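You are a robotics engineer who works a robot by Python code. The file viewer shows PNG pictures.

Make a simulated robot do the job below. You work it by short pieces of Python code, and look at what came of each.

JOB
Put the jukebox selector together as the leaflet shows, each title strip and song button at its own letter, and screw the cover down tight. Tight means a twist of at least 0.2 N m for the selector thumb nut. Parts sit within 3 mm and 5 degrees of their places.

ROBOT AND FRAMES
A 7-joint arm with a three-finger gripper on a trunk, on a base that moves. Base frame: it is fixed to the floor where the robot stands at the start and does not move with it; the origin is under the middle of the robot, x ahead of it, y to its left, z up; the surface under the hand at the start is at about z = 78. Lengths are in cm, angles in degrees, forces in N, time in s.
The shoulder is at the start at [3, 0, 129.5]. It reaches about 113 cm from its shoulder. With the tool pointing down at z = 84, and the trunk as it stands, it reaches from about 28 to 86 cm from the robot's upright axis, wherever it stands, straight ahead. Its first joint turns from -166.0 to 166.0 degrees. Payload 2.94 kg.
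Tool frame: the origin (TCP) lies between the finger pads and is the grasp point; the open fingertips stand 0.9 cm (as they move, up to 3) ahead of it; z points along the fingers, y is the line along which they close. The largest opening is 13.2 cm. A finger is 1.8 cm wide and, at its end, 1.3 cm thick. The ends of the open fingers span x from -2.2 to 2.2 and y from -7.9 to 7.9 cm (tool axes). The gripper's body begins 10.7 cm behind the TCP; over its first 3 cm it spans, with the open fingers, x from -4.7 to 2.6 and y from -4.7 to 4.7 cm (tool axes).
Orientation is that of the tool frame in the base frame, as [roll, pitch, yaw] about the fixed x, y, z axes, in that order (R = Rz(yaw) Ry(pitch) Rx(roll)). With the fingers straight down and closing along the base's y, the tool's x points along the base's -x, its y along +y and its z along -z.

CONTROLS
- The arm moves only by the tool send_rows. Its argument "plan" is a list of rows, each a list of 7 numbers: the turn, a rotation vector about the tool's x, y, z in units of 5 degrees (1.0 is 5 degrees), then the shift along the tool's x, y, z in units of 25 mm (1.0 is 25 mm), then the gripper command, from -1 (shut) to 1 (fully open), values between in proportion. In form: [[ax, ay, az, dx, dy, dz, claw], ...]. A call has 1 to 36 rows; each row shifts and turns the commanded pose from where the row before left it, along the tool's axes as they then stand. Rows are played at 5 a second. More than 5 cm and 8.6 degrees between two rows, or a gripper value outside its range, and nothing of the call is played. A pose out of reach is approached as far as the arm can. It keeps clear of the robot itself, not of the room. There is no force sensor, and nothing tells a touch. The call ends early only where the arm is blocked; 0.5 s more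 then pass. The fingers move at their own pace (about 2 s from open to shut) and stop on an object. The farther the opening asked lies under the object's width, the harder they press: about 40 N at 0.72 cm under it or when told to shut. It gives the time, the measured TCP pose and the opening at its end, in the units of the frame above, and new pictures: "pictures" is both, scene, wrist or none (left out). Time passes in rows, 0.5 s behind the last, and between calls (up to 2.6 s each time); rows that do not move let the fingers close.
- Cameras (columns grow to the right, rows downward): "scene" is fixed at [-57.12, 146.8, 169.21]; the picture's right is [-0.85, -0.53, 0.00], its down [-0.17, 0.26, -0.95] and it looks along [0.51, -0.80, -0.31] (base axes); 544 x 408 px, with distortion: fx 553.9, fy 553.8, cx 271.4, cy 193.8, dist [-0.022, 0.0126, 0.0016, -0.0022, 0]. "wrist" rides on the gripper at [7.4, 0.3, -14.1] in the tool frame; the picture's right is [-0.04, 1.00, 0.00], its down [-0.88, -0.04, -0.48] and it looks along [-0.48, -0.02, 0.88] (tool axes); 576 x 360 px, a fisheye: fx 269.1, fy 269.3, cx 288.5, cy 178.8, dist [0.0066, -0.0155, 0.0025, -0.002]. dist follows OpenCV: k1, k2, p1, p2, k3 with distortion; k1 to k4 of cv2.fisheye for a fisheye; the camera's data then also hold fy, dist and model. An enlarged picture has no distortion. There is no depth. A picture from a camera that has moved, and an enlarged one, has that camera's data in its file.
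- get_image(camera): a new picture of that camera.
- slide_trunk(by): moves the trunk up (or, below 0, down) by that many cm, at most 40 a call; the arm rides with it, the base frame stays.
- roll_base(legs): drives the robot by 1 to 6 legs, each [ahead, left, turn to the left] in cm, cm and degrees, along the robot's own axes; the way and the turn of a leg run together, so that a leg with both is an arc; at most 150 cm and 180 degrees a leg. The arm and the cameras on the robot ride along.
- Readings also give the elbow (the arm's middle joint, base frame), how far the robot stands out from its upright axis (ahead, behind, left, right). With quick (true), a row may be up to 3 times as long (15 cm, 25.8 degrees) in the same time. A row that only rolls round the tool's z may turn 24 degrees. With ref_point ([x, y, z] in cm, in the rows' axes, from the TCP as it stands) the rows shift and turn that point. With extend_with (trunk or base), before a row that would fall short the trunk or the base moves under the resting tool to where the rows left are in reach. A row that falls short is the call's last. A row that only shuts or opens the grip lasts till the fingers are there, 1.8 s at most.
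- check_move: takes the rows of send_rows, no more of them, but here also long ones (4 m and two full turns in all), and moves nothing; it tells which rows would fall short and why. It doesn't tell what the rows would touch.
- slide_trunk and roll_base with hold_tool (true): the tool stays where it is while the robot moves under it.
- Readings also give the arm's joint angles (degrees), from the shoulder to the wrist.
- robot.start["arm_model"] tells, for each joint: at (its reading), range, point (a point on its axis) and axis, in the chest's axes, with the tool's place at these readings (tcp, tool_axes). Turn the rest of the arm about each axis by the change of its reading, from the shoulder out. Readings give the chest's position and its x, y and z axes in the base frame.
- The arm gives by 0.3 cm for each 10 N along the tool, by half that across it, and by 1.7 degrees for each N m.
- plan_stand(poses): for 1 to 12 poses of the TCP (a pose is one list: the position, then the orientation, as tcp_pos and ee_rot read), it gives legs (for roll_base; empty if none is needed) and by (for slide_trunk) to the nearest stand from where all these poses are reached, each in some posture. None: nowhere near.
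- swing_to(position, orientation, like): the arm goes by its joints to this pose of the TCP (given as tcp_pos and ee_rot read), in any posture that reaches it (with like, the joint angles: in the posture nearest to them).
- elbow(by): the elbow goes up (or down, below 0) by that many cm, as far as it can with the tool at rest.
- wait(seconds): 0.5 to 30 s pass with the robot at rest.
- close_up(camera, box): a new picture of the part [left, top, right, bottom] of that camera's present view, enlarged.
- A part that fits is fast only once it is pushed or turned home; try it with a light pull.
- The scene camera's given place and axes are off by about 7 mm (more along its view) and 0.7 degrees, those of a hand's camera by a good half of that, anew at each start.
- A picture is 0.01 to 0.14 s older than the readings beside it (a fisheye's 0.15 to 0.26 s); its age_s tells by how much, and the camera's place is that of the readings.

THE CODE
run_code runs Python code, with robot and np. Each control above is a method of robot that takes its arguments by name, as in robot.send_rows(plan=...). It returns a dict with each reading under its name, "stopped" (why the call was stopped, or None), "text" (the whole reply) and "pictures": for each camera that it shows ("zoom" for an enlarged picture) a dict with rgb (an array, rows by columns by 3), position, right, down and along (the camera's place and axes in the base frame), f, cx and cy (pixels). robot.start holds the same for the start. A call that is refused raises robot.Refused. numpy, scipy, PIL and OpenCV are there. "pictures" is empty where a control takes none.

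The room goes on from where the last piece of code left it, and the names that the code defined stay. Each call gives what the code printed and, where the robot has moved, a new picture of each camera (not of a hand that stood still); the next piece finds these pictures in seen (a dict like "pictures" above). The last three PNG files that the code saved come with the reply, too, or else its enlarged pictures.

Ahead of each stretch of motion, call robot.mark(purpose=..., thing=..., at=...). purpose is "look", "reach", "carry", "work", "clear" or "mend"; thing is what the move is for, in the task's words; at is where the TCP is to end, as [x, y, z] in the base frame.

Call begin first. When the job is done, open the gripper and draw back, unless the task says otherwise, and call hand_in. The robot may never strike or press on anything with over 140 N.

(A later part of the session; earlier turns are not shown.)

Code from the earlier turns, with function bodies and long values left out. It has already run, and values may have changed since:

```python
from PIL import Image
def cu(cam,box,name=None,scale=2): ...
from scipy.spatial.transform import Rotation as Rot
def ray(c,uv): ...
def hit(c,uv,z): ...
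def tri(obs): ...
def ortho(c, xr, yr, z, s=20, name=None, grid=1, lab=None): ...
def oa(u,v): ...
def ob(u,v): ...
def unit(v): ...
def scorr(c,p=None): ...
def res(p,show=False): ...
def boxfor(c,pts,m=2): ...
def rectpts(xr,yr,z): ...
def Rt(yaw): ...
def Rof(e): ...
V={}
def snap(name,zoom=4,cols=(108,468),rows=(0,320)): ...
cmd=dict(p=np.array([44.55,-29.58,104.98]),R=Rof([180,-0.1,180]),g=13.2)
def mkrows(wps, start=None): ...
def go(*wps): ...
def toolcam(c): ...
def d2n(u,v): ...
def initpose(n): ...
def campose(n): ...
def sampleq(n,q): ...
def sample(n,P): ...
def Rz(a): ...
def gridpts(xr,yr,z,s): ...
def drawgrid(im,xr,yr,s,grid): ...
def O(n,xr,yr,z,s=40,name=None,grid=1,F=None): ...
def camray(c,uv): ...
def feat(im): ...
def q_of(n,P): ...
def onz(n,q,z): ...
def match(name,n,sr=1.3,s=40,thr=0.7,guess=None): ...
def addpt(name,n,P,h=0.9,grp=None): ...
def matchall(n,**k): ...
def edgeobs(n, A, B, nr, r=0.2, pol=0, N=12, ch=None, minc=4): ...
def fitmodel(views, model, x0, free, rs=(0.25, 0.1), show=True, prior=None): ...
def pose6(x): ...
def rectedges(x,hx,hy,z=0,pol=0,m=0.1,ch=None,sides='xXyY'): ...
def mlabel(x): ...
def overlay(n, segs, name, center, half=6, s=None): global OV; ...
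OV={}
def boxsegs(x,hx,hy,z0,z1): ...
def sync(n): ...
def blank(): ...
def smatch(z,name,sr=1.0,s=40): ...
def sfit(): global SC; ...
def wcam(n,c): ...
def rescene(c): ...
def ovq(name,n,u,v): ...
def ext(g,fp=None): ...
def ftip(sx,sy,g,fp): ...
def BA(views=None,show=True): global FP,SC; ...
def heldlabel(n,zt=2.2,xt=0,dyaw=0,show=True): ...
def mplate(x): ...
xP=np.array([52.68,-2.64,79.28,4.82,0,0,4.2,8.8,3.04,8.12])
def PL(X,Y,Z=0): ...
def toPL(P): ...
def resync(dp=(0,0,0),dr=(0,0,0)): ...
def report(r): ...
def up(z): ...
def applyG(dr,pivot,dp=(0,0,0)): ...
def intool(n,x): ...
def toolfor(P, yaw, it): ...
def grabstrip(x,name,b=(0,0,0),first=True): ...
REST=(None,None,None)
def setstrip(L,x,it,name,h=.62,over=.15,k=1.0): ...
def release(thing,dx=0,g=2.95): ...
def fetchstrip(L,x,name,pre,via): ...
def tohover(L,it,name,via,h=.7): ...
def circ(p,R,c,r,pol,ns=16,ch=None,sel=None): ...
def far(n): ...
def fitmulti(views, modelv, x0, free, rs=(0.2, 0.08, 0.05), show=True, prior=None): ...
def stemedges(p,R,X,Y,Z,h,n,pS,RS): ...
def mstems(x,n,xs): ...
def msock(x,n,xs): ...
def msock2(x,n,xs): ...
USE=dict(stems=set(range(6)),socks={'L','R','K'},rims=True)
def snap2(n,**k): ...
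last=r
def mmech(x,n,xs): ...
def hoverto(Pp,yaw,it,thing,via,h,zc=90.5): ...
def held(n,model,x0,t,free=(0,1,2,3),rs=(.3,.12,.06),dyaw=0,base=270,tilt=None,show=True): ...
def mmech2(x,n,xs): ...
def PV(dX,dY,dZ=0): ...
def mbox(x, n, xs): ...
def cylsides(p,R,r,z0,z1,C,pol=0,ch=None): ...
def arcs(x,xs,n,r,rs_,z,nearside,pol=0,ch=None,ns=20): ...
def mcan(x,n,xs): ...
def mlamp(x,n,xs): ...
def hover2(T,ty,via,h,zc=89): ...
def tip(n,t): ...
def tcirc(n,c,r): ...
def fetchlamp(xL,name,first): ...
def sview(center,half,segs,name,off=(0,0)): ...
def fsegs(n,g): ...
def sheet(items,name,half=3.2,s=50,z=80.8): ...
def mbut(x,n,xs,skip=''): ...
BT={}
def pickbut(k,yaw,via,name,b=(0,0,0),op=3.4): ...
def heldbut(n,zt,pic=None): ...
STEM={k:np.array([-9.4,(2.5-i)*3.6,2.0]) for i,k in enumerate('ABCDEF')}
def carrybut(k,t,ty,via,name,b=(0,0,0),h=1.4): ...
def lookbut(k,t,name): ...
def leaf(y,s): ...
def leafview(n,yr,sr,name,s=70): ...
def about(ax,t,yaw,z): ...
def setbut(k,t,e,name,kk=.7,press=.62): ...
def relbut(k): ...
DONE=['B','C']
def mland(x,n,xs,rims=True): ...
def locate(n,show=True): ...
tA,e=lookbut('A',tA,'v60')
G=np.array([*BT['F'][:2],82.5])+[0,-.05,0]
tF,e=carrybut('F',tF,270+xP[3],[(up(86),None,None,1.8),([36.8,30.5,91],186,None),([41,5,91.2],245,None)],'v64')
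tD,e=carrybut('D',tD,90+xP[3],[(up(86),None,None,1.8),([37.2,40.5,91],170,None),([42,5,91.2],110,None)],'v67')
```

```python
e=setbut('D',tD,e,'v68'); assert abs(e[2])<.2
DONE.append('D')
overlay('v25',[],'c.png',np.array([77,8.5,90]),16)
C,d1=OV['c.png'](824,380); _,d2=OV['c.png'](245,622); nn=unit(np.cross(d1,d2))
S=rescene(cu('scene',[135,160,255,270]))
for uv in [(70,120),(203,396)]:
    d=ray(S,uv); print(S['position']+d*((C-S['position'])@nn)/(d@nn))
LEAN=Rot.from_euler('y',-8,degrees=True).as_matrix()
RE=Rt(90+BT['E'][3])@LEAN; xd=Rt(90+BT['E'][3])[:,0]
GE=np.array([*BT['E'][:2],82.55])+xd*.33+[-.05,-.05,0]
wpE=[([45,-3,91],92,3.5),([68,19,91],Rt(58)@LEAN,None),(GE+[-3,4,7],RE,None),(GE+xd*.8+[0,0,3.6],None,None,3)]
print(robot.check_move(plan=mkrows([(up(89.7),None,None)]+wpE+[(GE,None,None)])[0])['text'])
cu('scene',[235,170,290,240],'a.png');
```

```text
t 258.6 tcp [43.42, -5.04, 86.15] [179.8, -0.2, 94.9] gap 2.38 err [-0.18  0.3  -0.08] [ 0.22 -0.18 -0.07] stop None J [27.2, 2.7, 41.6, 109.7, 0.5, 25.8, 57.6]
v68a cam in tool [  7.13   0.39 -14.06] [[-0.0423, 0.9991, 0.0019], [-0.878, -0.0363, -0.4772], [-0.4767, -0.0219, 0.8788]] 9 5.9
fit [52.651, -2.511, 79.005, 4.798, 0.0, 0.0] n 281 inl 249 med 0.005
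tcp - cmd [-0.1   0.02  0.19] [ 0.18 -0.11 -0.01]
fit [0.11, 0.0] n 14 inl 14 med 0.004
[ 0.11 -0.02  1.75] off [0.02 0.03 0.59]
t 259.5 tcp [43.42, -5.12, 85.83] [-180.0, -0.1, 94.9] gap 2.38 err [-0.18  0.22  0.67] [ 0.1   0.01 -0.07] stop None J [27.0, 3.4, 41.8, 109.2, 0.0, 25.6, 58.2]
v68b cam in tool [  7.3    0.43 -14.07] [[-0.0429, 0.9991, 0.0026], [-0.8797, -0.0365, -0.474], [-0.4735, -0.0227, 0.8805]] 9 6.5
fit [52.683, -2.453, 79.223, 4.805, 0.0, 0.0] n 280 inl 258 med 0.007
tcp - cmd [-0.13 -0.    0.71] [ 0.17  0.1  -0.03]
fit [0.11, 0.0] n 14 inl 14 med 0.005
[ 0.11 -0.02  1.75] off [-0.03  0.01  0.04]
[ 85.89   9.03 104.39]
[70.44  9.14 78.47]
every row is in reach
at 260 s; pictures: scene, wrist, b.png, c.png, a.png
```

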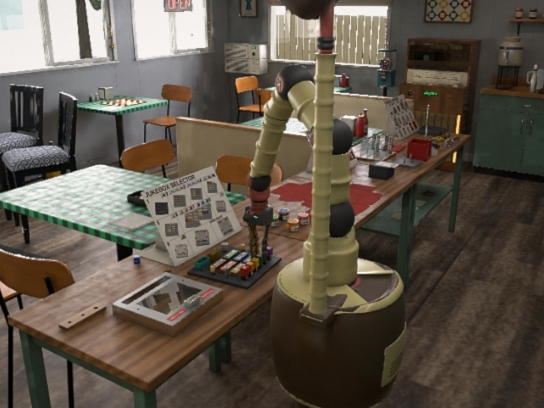

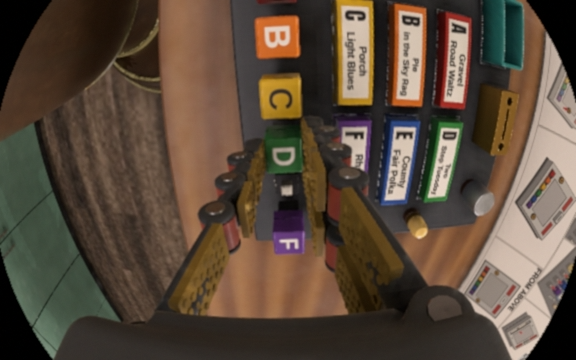

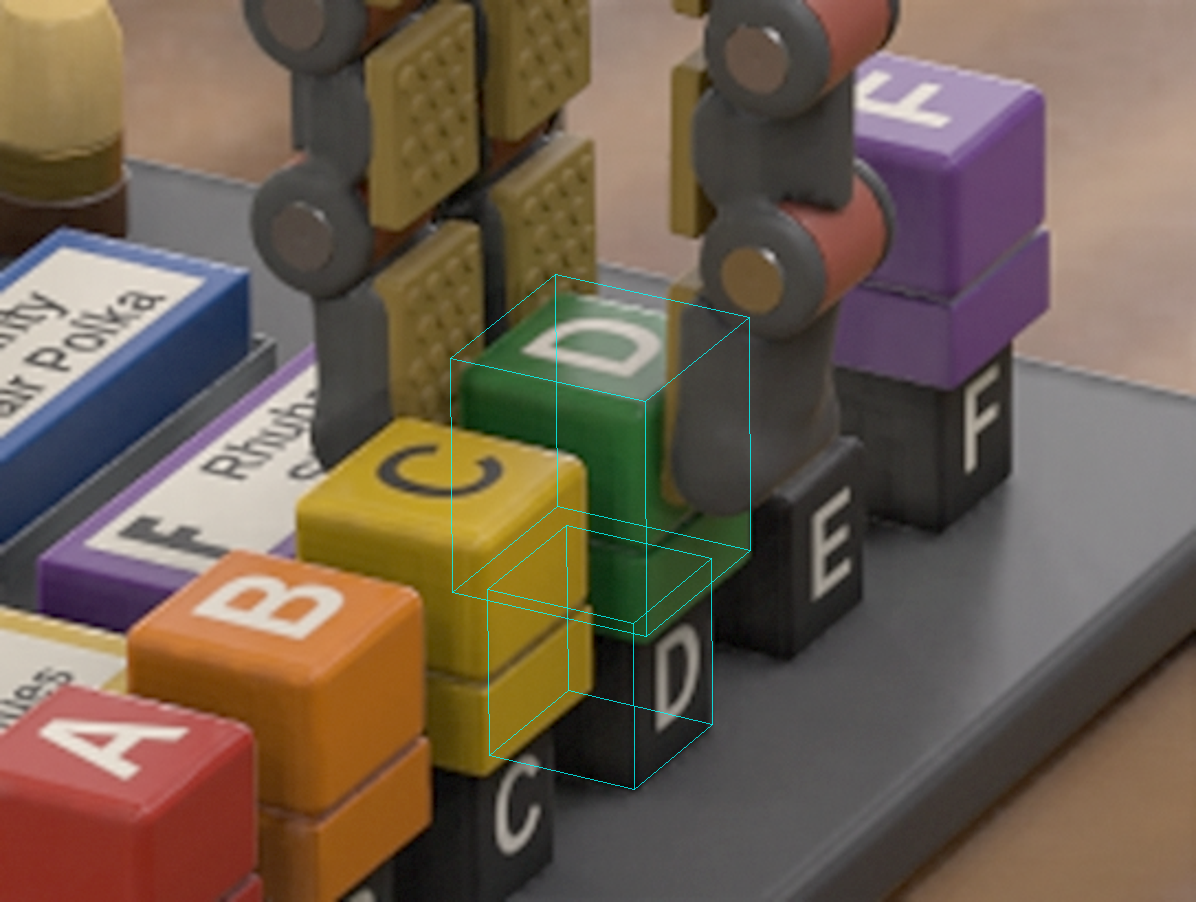

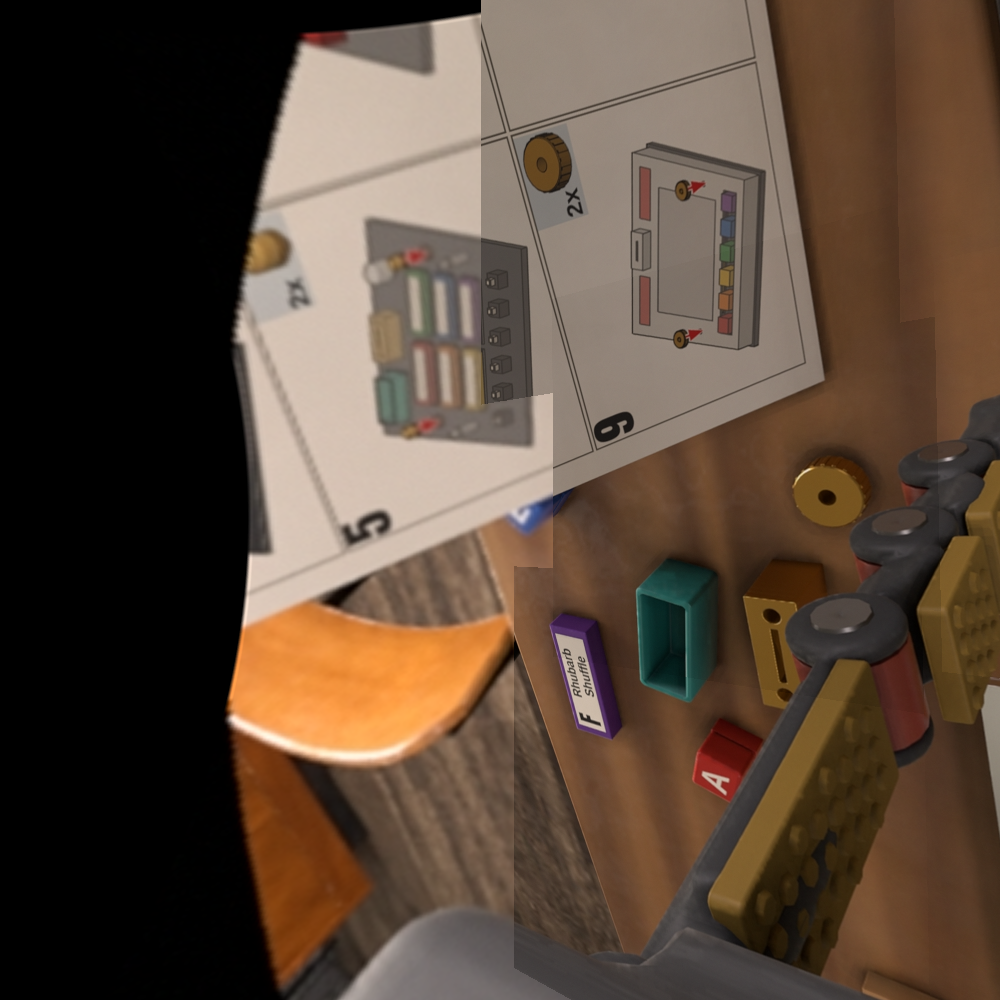

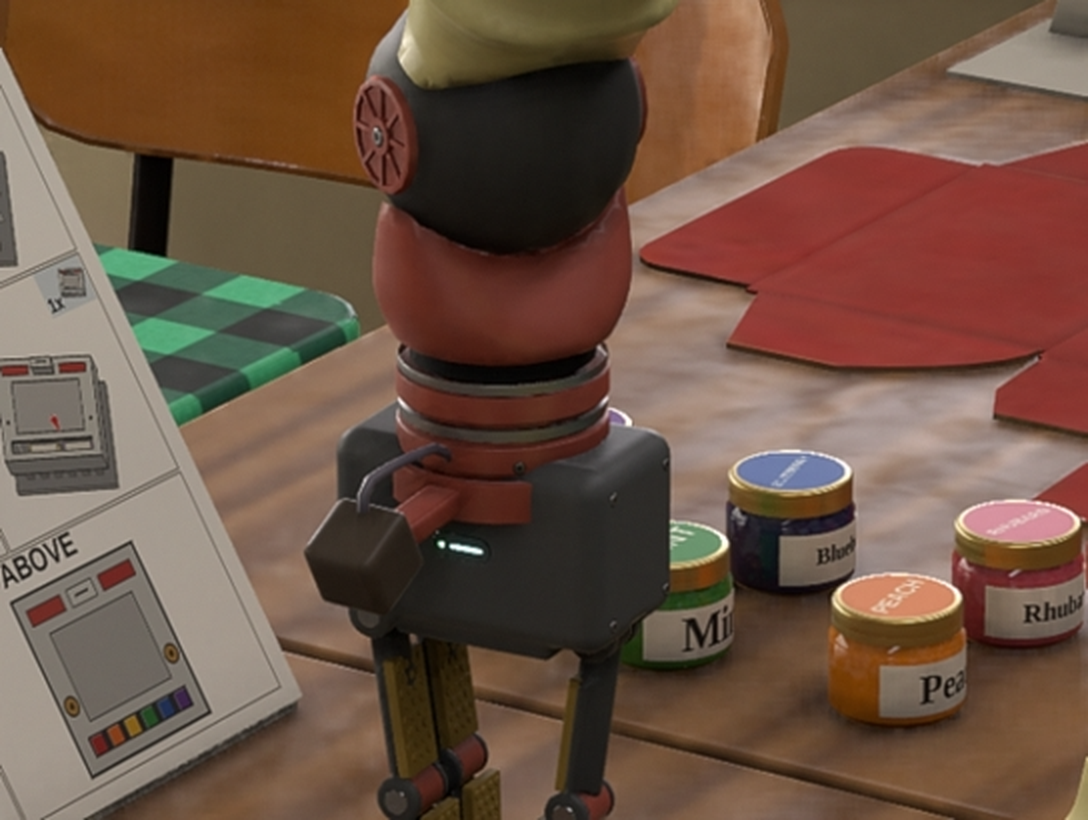

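```python
relbut('D')
robot.mark(purpose='reach',thing='song button E',at=list(GE))
go(*wpE,REST,REST); snap2('v69'); print(V['v69']['p']-cmd['p'])
BT['E']=fitmulti(['v69'],mbut,BT['E'],[0,1,3],rs=(.4,.15,.06))
overlay('v69',mbut(BT['E'],'v69',BT['E']),'a.png',BT['E'][:3],7)
cu('scene',[85,160,185,285],'b.png');
```

```text
t 261.0 tcp [43.73, -5.2, 89.89] [-180.0, 0.0, 94.9] gap 3.28 err [0.13 0.14 0.19] [-0.    0.   -0.07] stop None J [26.9, -0.2, 39.0, 110.6, -0.1, 30.6, 58.4]
t 265.5 tcp [86.28, 14.52, 86.16] [-179.9, 7.9, 43.3] gap 3.49 err [-0.14 -0.12  0.01] [ 0.14 -0.    0.06] stop None J [-2.1, 62.8, 11.3, 38.6, -5.4, 73.1, 140.8]
v69 cam in tool [  7.42   0.51 -13.97] [[-0.0443, 0.999, 0.0005], [-0.8777, -0.0387, -0.4777], [-0.4772, -0.0216, 0.8785]] 9 6.1
[-0.08 -0.2  -0.04]
fit [85.917, 13.879, 80.75, -46.8, 0.0, 0.0, 1.18, 2.8] n 28 inl 28 med 0.01
at 265 s; pictures: scene, wrist, a.png, b.png
```

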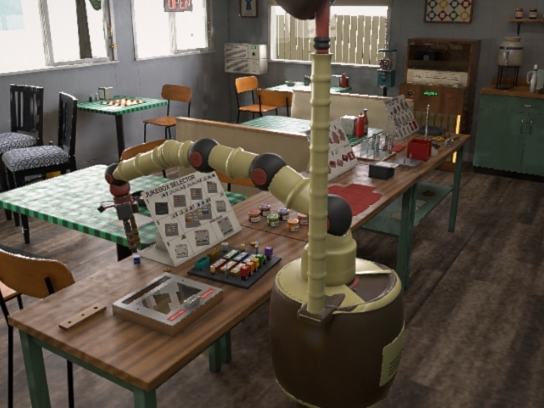

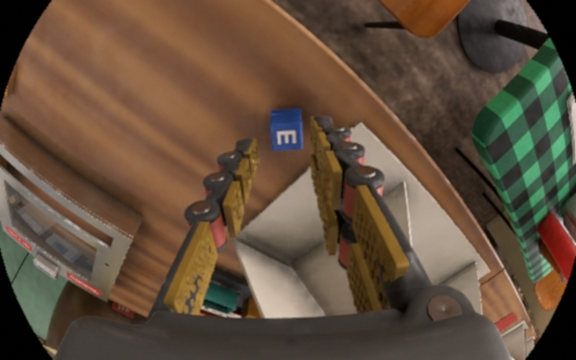

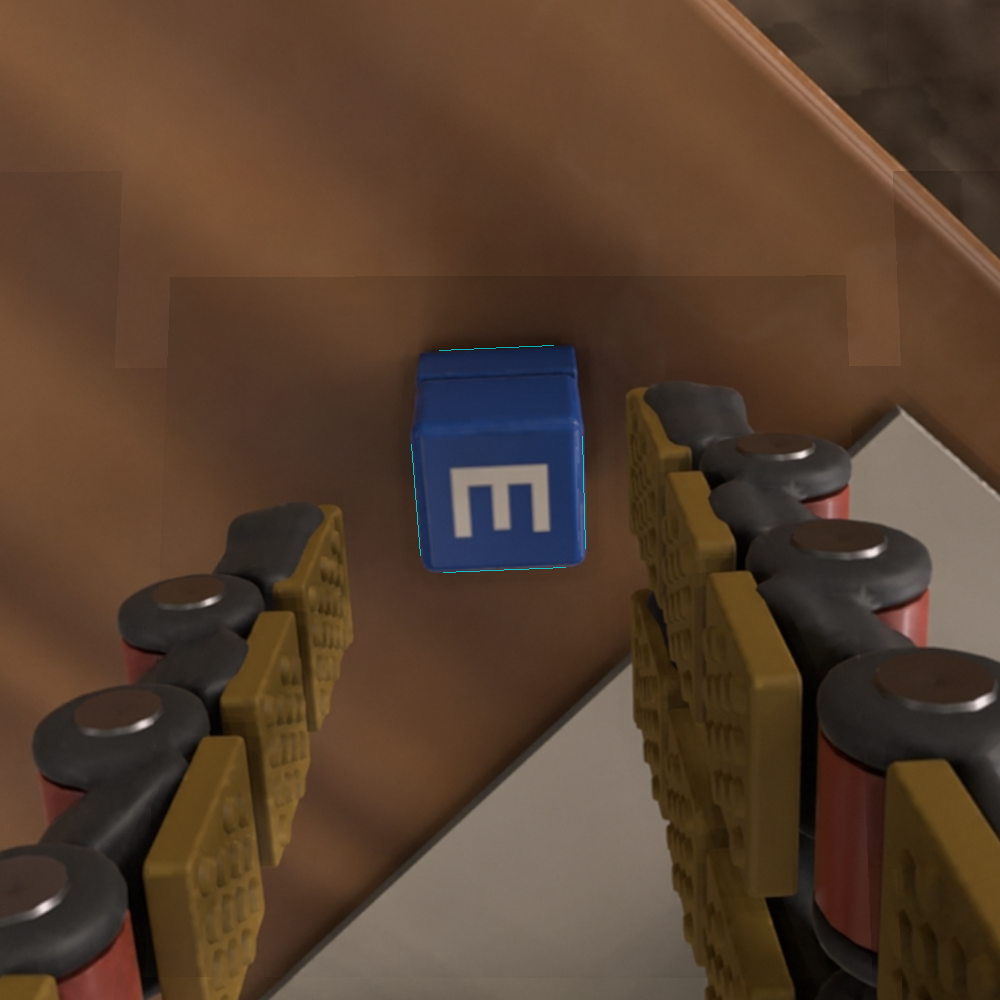

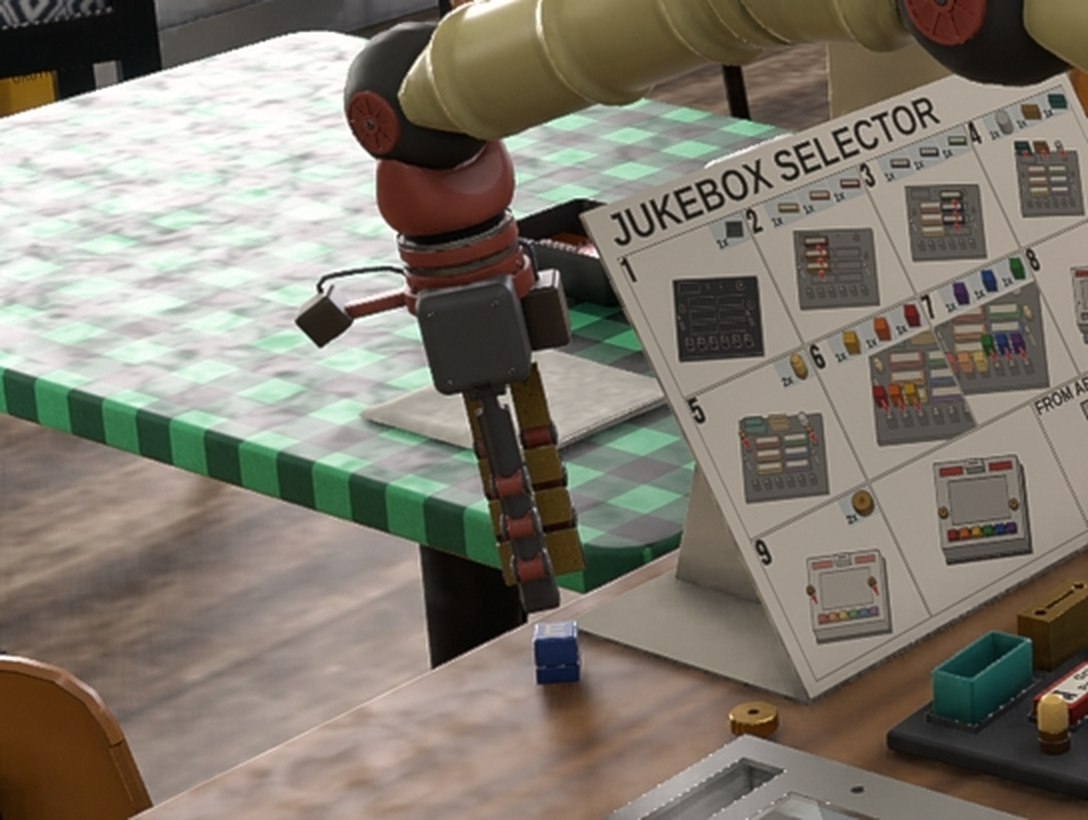

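```python
print(USE)
overlay('v69',boxsegs(BT['E'],1.18,1.18,0,-2.8),'a.png',BT['E'][:3],6)
```

```text
{'stems': {4}, 'socks': set(), 'rims': True}
at 265 s; pictures: a.png
```

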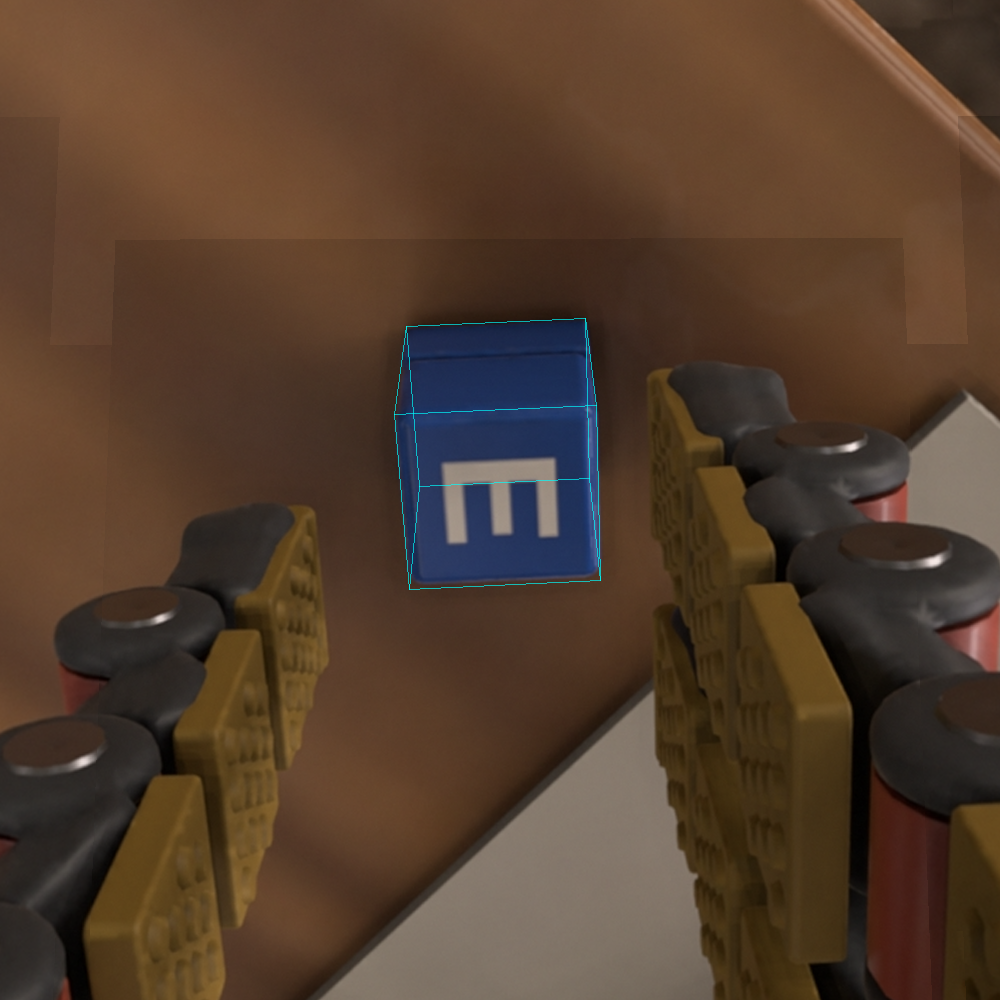

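```python
xd=Rt(43.2)[:,0]
GE=np.array([*BT['E'][:2],82.55])+xd*.33-0.7*np.array([-.08,-.2,0])
print(GE,cmd['p'])
robot.mark(purpose='reach',thing='song button E',at=list(GE))
go((GE+[0.06,0.1,1.6],None,None,1.2),(GE,None,None,.8),REST,(None,None,1.6))
print(last['finger_gap'])
snap2('v70')
def heldE(n,x0,free=(0,2),pic=None):
    v=V[n]; Rv=v['R']@LEAN.T
    def m(x,n,xs):
        p=v['p']+Rv@np.array(x[:3]); e=Rot.from_matrix(Rv@Rot.from_euler('y',x[3],degrees=True).as_matrix()@Rt(0).T).as_euler('xyz',degrees=True)
        X=np.array([*p,e[2],e[0],e[1],1.18,2.8])
        return rectedges(X,1.18,1.18,-2.8,0,m=.3,sides='X')+rectedges(X,1.18,1.18,-.08,0,m=.3,sides='x')
    x=fitmulti([n],m,x0,list(free),rs=(.3,.15,.06))
    p=v['p']+Rv@np.array(x[:3]); e=Rot.from_matrix(Rv@Rot.from_euler('y',x[3],degrees=True).as_matrix()@Rt(0).T).as_euler('xyz',degrees=True)
    if pic: overlay(n,boxsegs([*p,e[2],e[0],e[1]],1.18,1.18,0,-2.8),pic,p,4)
    return x
zt=V['v70']['p'][2]*.5+cmd['p'][2]*.5-80.75
xE=heldE('v70',[-.33,-.02,zt,0],[0],'a.png')
```

```text
[86.21 14.24 82.55] [86.42 14.64 86.15]
t 268.2 tcp [86.34, 14.41, 82.46] [-180.0, 7.8, 43.2] gap 2.42 err [ 0.13  0.17 -0.09] [ 0.14 -0.15 -0.03] stop None J [-1.9, 64.9, 12.1, 38.1, -5.3, 70.4, 140.8]
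2.42
v70 cam in tool [  7.18   0.36 -14.01] [[-0.0415, 0.9991, 0.0002], [-0.8787, -0.0364, -0.476], [-0.4755, -0.0199, 0.8795]] 9 5.8
fit [-0.515, -0.02, 1.746, 0.0] n 14 inl 10 med 0.009
at 268 s; pictures: scene, wrist, a.png
```

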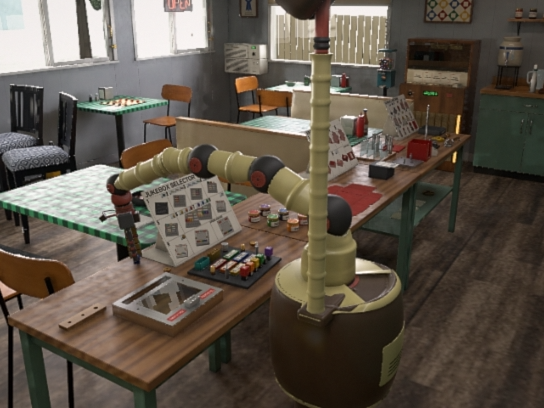

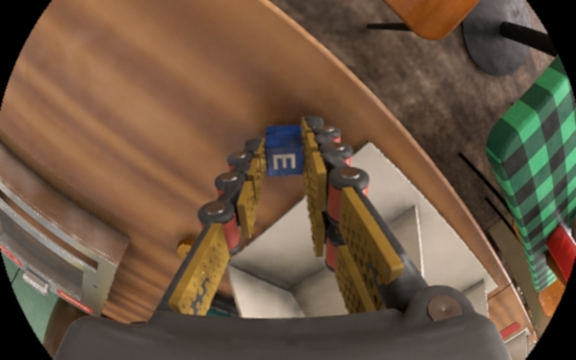

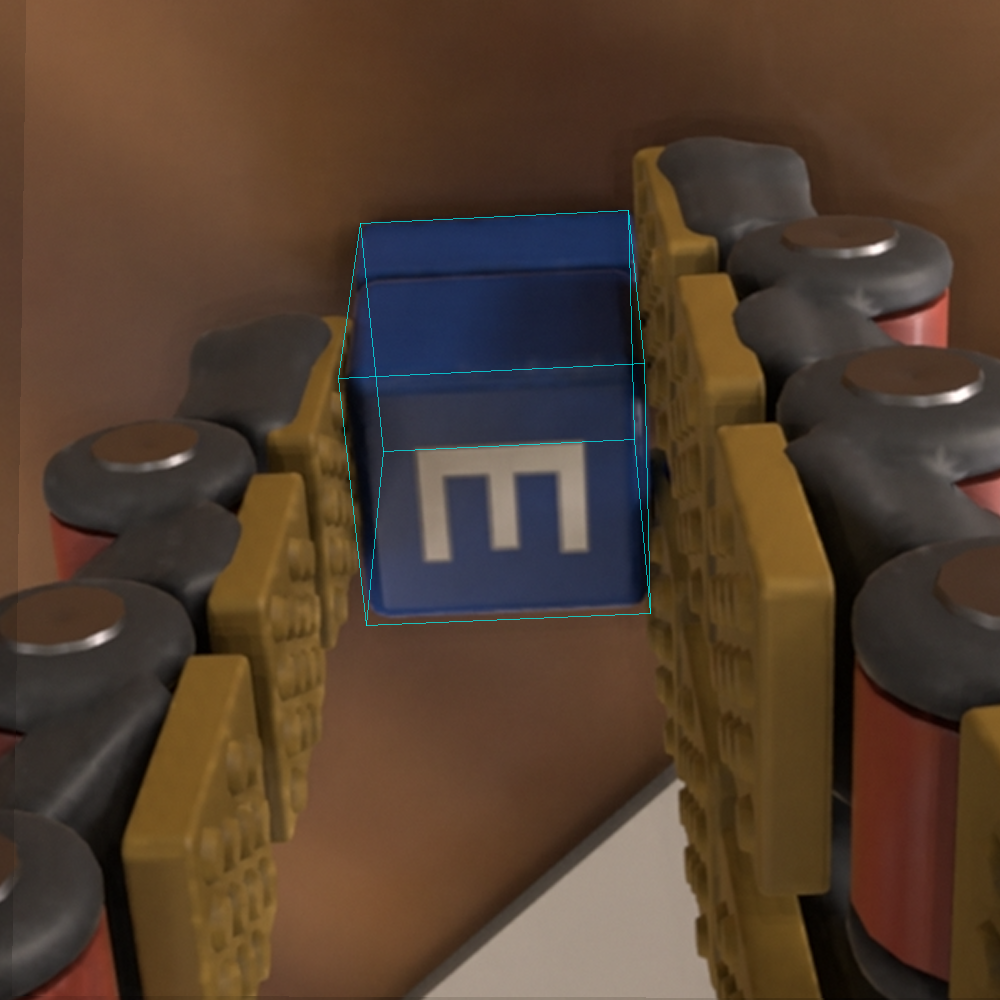

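```python
tEv=np.array(xE[:3]); RvE=Rt(94.82); REE=RvE@LEAN
TE=PL(*STEM['E'])-RvE@(tEv+[0,0,2.8])
print(TE)
robot.mark(purpose='carry',thing='song button E',at=list(TE))
via=[(cmd['p']+[0,.3,1.2],None,None,1.2),((84.5,17,87.5),Rt(48)@LEAN,None),((76,19,90),Rt(60)@LEAN,None),((66,16,91),Rt(74)@LEAN,None)]
hover2(TE,REE,via,1.4,90.7)
def lookE(name):
    global xE
    snap2(name); USE['stems'].discard(4); locate(name)
    xE=heldE(name,xE,[0]); v=V[name]; Rv=v['R']@LEAN.T
    t=np.array(xE[:3]); e=toPL(v['p']+Rv@(t+[0,0,2.8]))-STEM['E']; print(t,'off',e,'rot',Rot.from_matrix(Rv@RvE.T).as_rotvec(degrees=True))
    X=[*(v['p']+Rv@t),np.degrees(np.arctan2(Rv[1,0],Rv[0,0])),0,0]
    blk=boxsegs([*PL(*STEM['E']),xP[3],0,0],.9,.9,0,-2)
    overlay(name,boxsegs(X,1.2,1.2,0,-2.8)+blk+mland(xP,name,xP),'a.png',X[:3]+np.array([1.5,0,-1]),7)
    sview(PL(*STEM['E'])+[0,0,1.5],2.6,boxsegs(X,1.2,1.2,0,-2.8)+blk,'b.png'); return e
e=lookE('v71')
```

```text
[43.74 -8.3  85.83]
t 274.3 tcp [43.68, -8.07, 87.32] [179.9, 7.8, 94.4] gap 2.42 err [-0.06  0.23  0.09] [ 0.21 -0.08 -0.41] stop None J [26.3, 1.0, 41.8, 110.2, -16.7, 23.6, 74.6]
v71 cam in tool [  7.26   0.3  -13.97] [[-0.0435, 0.9991, -0.0014], [-0.8782, -0.0389, -0.4766], [-0.4762, -0.0195, 0.8791]] 9 6.9
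fit [52.683, -2.567, 79.263, 4.799, 0.0, 0.0] n 230 inl 218 med 0.007
tcp - cmd [-0.05  0.06  0.07] [ 0.2  -0.1  -0.38]
fit [-0.511, -0.02, 1.746, 0.0] n 14 inl 14 med 0.009
[-0.51 -0.02  1.75] off [-0.03  0.09  1.47] rot [ 0.2  -0.1  -0.38]
at 274 s; pictures: scene, wrist, a.png, b.png
```

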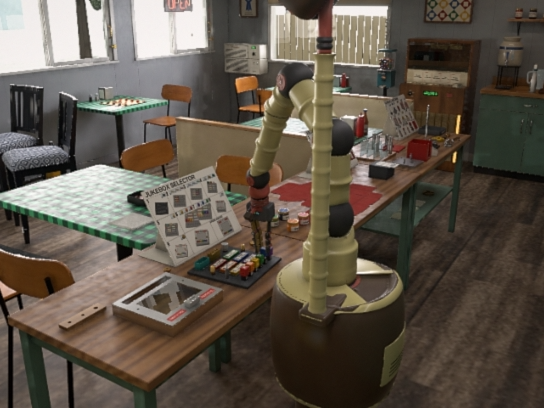

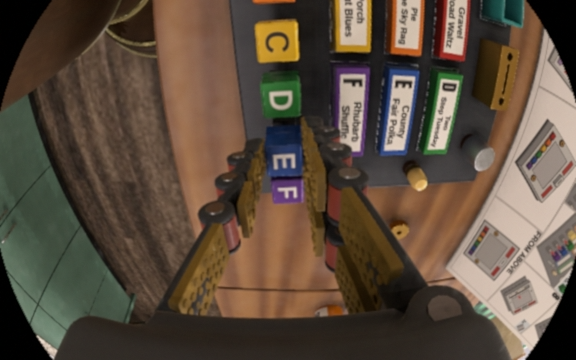

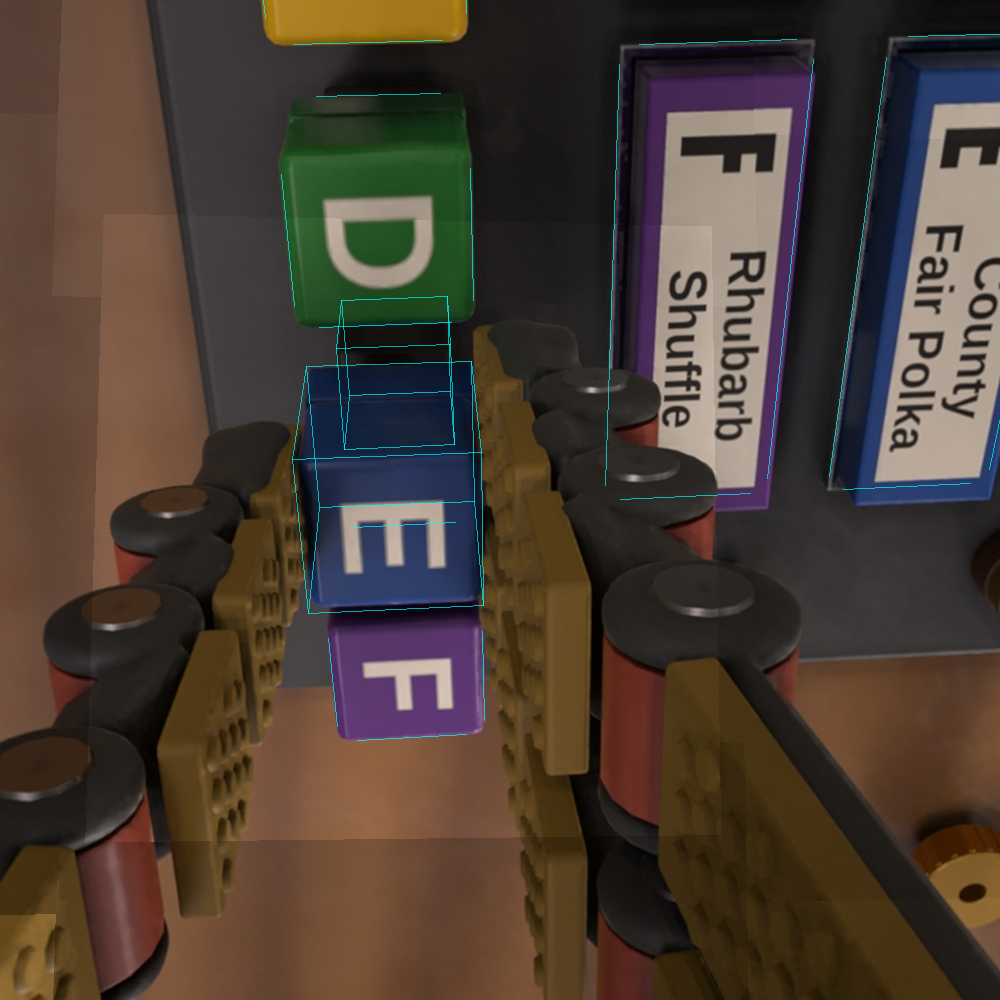

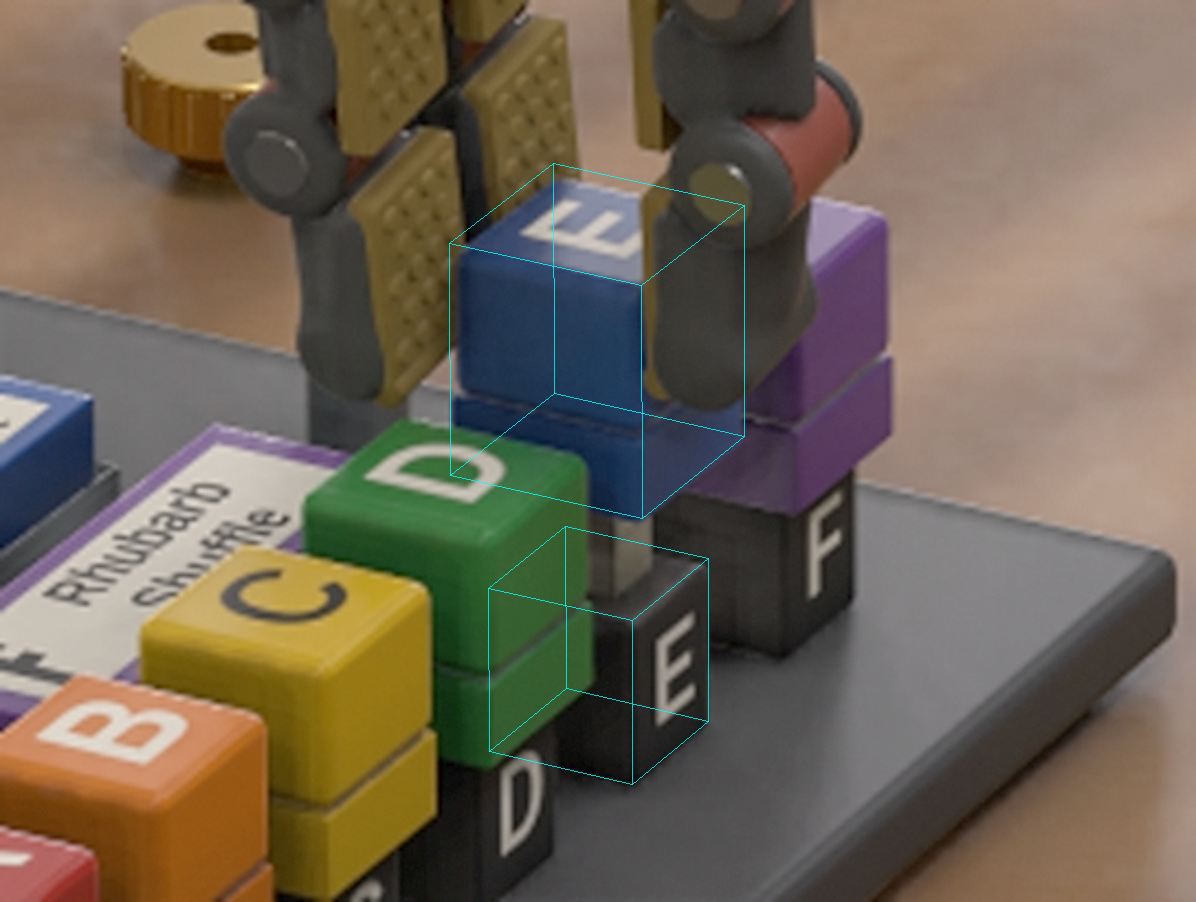

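```python
p=cmd['p'].copy(); dd=PV(-e[0]*.7,-e[1]*.7)
go((p+dd+[0,0,-.12],Rz(.15)@cmd['R'],None),(p+dd+[0,0,-(e[2]-.45)],None,None,.25),REST)
e1=lookE('v71a')
if e1[2]<=.75:
    robot.mark(purpose='work',thing='song button E',at=up(cmd['p'][2]-.5))
    go((p+dd+[0,0,-e[2]-.62],None,None,.36),REST)
    e2=lookE('v71b')
```

```text
t 275.5 tcp [43.74, -8.12, 86.27] [179.9, 7.8, 94.8] gap 2.42 err [-0.03  0.23  0.06] [ 0.21 -0.08 -0.16] stop None J [26.4, 1.9, 42.6, 109.6, -17.3, 22.4, 74.6]
v71a cam in tool [  7.35   0.28 -14.17] [[-0.0414, 0.9991, -0.0001], [-0.8798, -0.0366, -0.4738], [-0.4734, -0.0195, 0.8806]] 9 5.7
fit [52.681, -2.658, 79.349, 4.734, 0.0, 0.0] n 200 inl 163 med 0.012
tcp - cmd [-0.03  0.23  0.03] [ 0.28 -0.06 -0.01]
fit [-0.511, -0.02, 1.746, 0.0] n 14 inl 14 med 0.008
[-0.51 -0.02  1.75] off [0.02 0.2  0.41] rot [ 0.28 -0.06  0.14]
t 276.6 tcp [43.67, -8.12, 85.92] [-179.9, 8.1, 94.7] gap 2.42 err [-0.1   0.23  0.78] [-0.11  0.09 -0.28] stop None J [26.2, 2.5, 43.2, 108.9, -18.4, 22.2, 76.0]
v71b cam in tool [  7.36   0.34 -14.15] [[-0.0394, 0.9992, -0.001], [-0.8795, -0.0351, -0.4746], [-0.4743, -0.0178, 0.8802]] 9 5.9
fit [52.671, -2.515, 79.319, 4.775, 0.0, 0.0] n 211 inl 201 med 0.007
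tcp - cmd [-0.05  0.1   0.77] [-0.06  0.1  -0.11]
fit [-0.535, -0.02, 1.746, 0.0] n 14 inl 12 med 0.018
[-0.53 -0.02  1.75] off [-0.02  0.02  0.09] rot [-0.06  0.1   0.04]
at 277 s; pictures: scene, wrist, a.png, b.png
```

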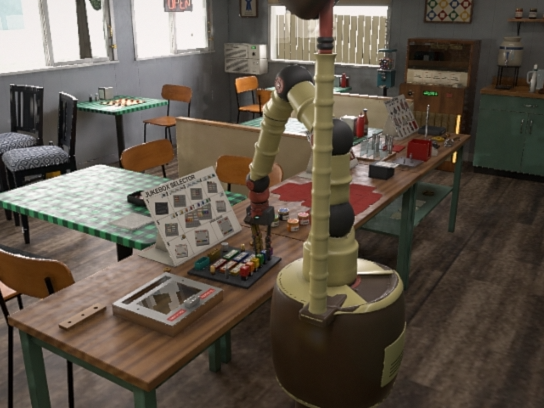

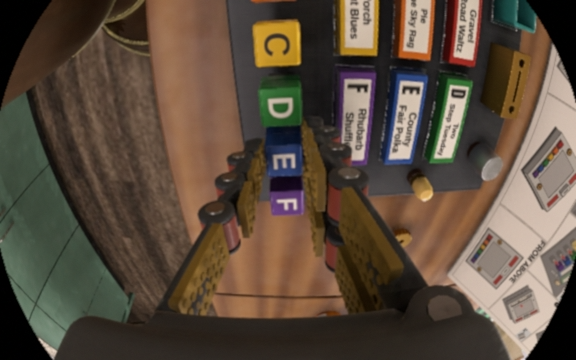

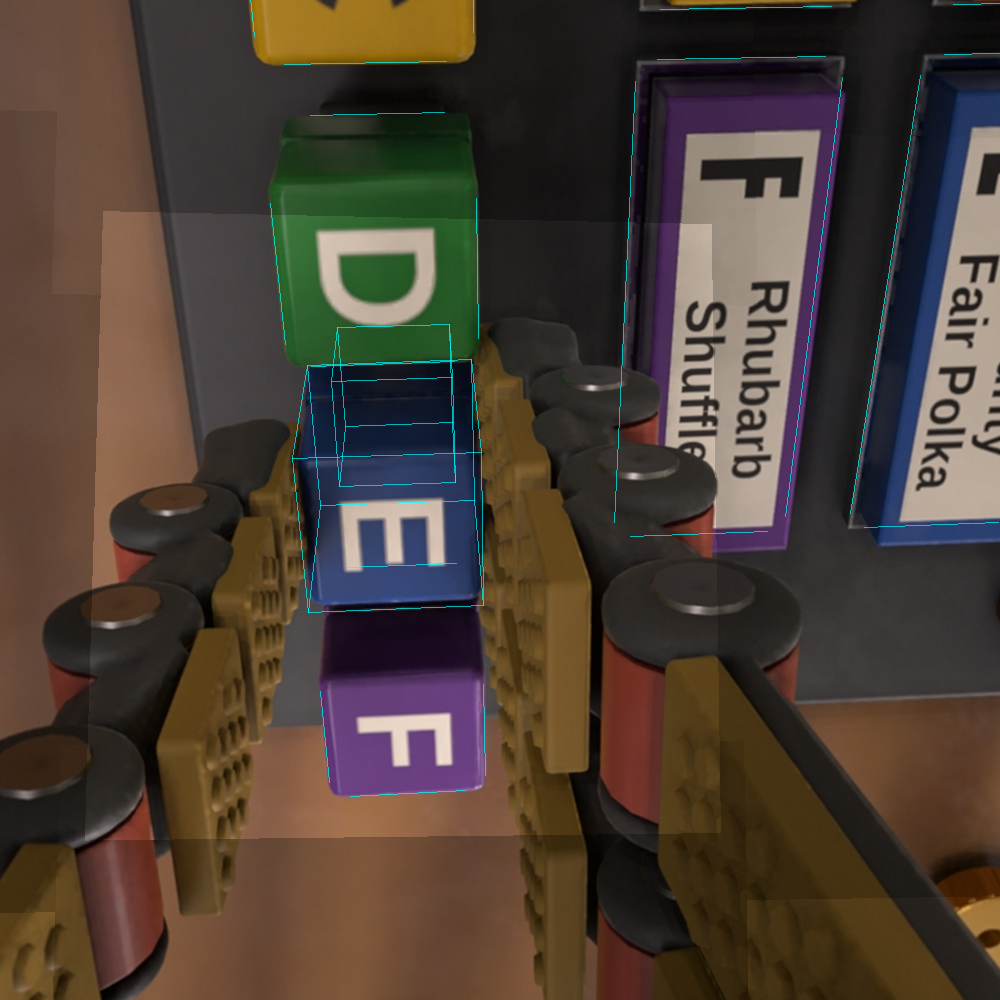

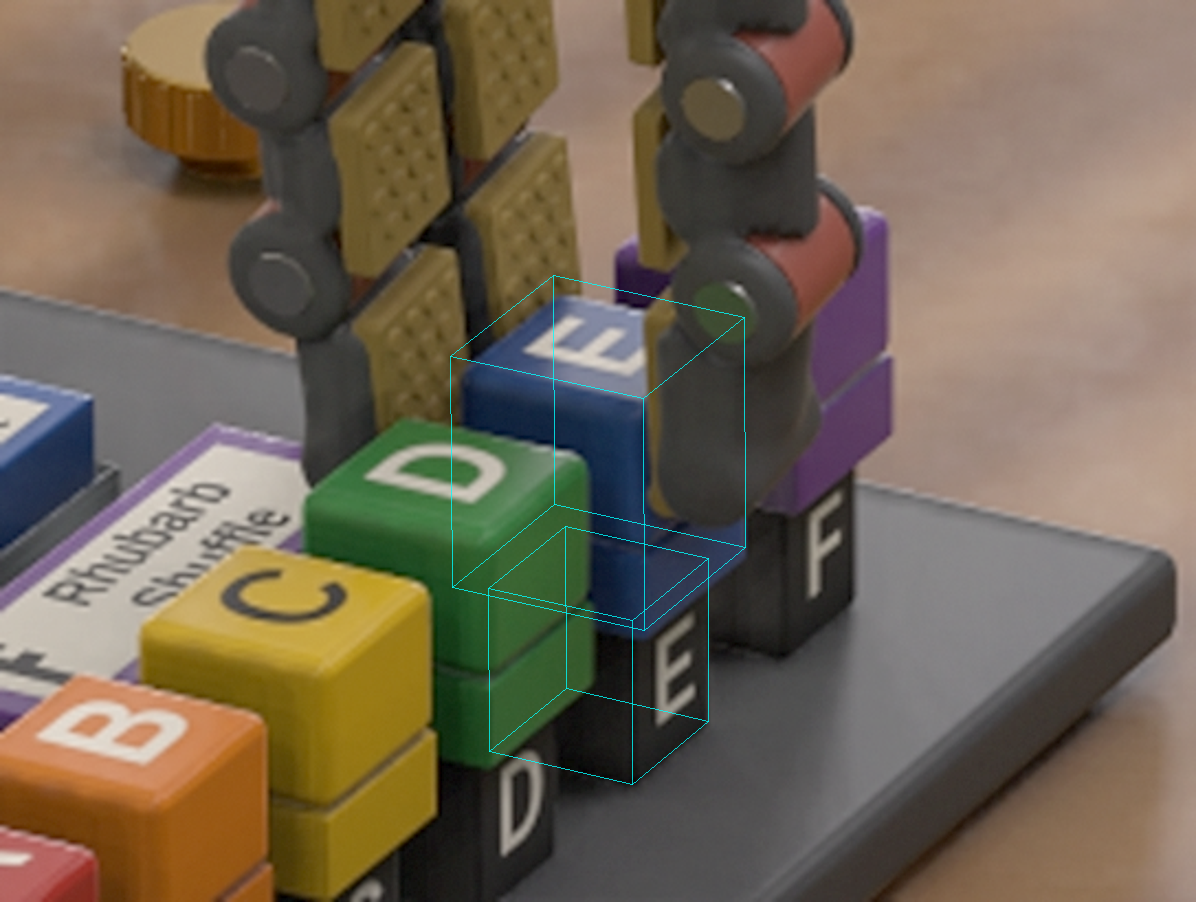

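```python
z=cu('scene',[105,262,229,345]); Image.fromarray(z['rgb']).resize((1240,830),Image.BICUBIC).save('a.png')
O('v62',(38,70),(15,47),82,32,'b.png',2)
O('v26',(38,70),(15,47),82,32,'c.png',2)
for n in V: print(n,V[n]['p'].round(1),round(np.degrees(np.arctan2(V[n]['R'][1,0],V[n]['R'][0,0]))),end=' | ')
```

```text
v0 [ 44.6 -29.6 105. ] -180 | v1 [ 39.8 -25.9  90.1] -96 | v2 [52.2  2.1 87.1] -85 | v3 [ 37.8 -30.6  86.8] -96 | v4 [ 37.2 -29.8  81.4] -96 | v5 [52.3  2.1 85.2] -85 | v6 [52.3  1.6 83.1] -85 | v7 [52.4  1.8 83.3] -85 | v8 [52.2  1.9 83. ] -85 | v9 [ 64.7 -26.4  81.6] -107 | v10 [48.   1.2 83.9] -85 | v11 [48.   1.  83.5] -85 | v12 [48.3  1.  83.1] -85 | v13 [48.3  1.  83.1] -85 | v14 [70.3 31.  87.6] -91 | v15 [71.1 31.  81.4] -91 | v16 [56.4  2.  83.5] -85 | v17 [56.5  2.1 82.7] -85 | v18 [ 55.3 -31.   81.6] -72 | v19 [53.1 -7.3 83.8] -85 | v20 [53.1 -7.2 83.1] -85 | v21 [ 47.5 -25.   81.7] -75 | v22 [57.2 -6.7 83.7] -85 | v23 [57.2 -6.7 83.2] -85 | v24 [57.3 -6.7 83.1] -85 | v25 [60.6  7.2 92.1] -85 | v26 [86.8 26.1 86.5] -94 | v27 [86.8 25.8 81.6] -94 | v28 [48.6 -7.7 83.7] -85 | v29 [49.  -7.4 83.1] -85 | v30 [49.  -7.5 83.1] -85 | v31 [73.4 20.1 82.4] -92 | v32 [61.7 -2.1 85.6] -85 | v33 [61.6 -1.9 85. ] -85 | v34 [61.6 -1.9 83.9] -85 | v35 [79.  20.9 82.5] -103 | v36 [61.   5.7 84.6] -85 | v37 [61.   5.9 83.9] -85 | v38 [71.7 46.3 86. ] -90 | v39 [71.5 45.8 82.9] -90 | v40 [71.7 45.9 88.1] -90 | v41 [62.3 -9.8 84.9] -86 | v42 [62.4 -9.7 84.3] -86 | v43 [62.4 -9.7 84.1] -86 | v44 [62.4 -9.7 84. ] -86 | v45 [71.7 50.9 82.5] -90 | v46 [ 56.3 -12.8  84.8] -85 | v47 [ 56.1 -12.8  84. ] -85 | v48 [71.8 55.7 83. ] -57 | v49 [54.3  8.2 85.1] -55 | v50 [54.5  8.1 83.9] -55 | v51 [60.6 15.  82.6] -49 | v52 [42.9  2.  87.1] 95 | v53a [42.9  2.2 86.6] 95 | v53b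 [42.9  2.2 85.9] 95 | v54 [42.9  2.2 85.9] 95 | v55 [54.3  8.1 83.7] 25 | v56 [41.1 15.3 82.5] 65 | v57 [43.2 -1.6 87.3] -85 | v58a [43.1 -1.5 86.3] -85 | v58b [43.1 -1.6 85.8] -86 | v59 [78.5 28.9 82.5] -110 | v60 [42.5  5.7 87.1] -86 | v61a [42.5  5.5 86.5] -86 | v61b [42.5  5.5 85.9] -86 | v62 [36.3 32.6 86.9] -180 | v63 [36.7 32.6 82.5] 179 | v64 [ 44.  -12.2  87.2] -85 | v65a [ 44.1 -12.2  86.4] -85 | v65b [ 44.1 -12.2  85.8] -85 | v66 [37.1 42.6 82.5] 175 | v67 [43.3 -5.3 87.3] 95 | v68a [43.5 -5.3 86.4] 95 | v68b [43.5 -5.3 85.9] 95 | v69 [86.3 14.4 86.1] 43 | v70 [86.3 14.3 82.4] 43 | v71 [43.7 -8.2 87.3] 94 | v71a [43.7 -8.1 86.2] 95 | v71b [43.7 -8.3 85.9] 95 |
at 277 s; pictures: a.png, b.png, c.png
```

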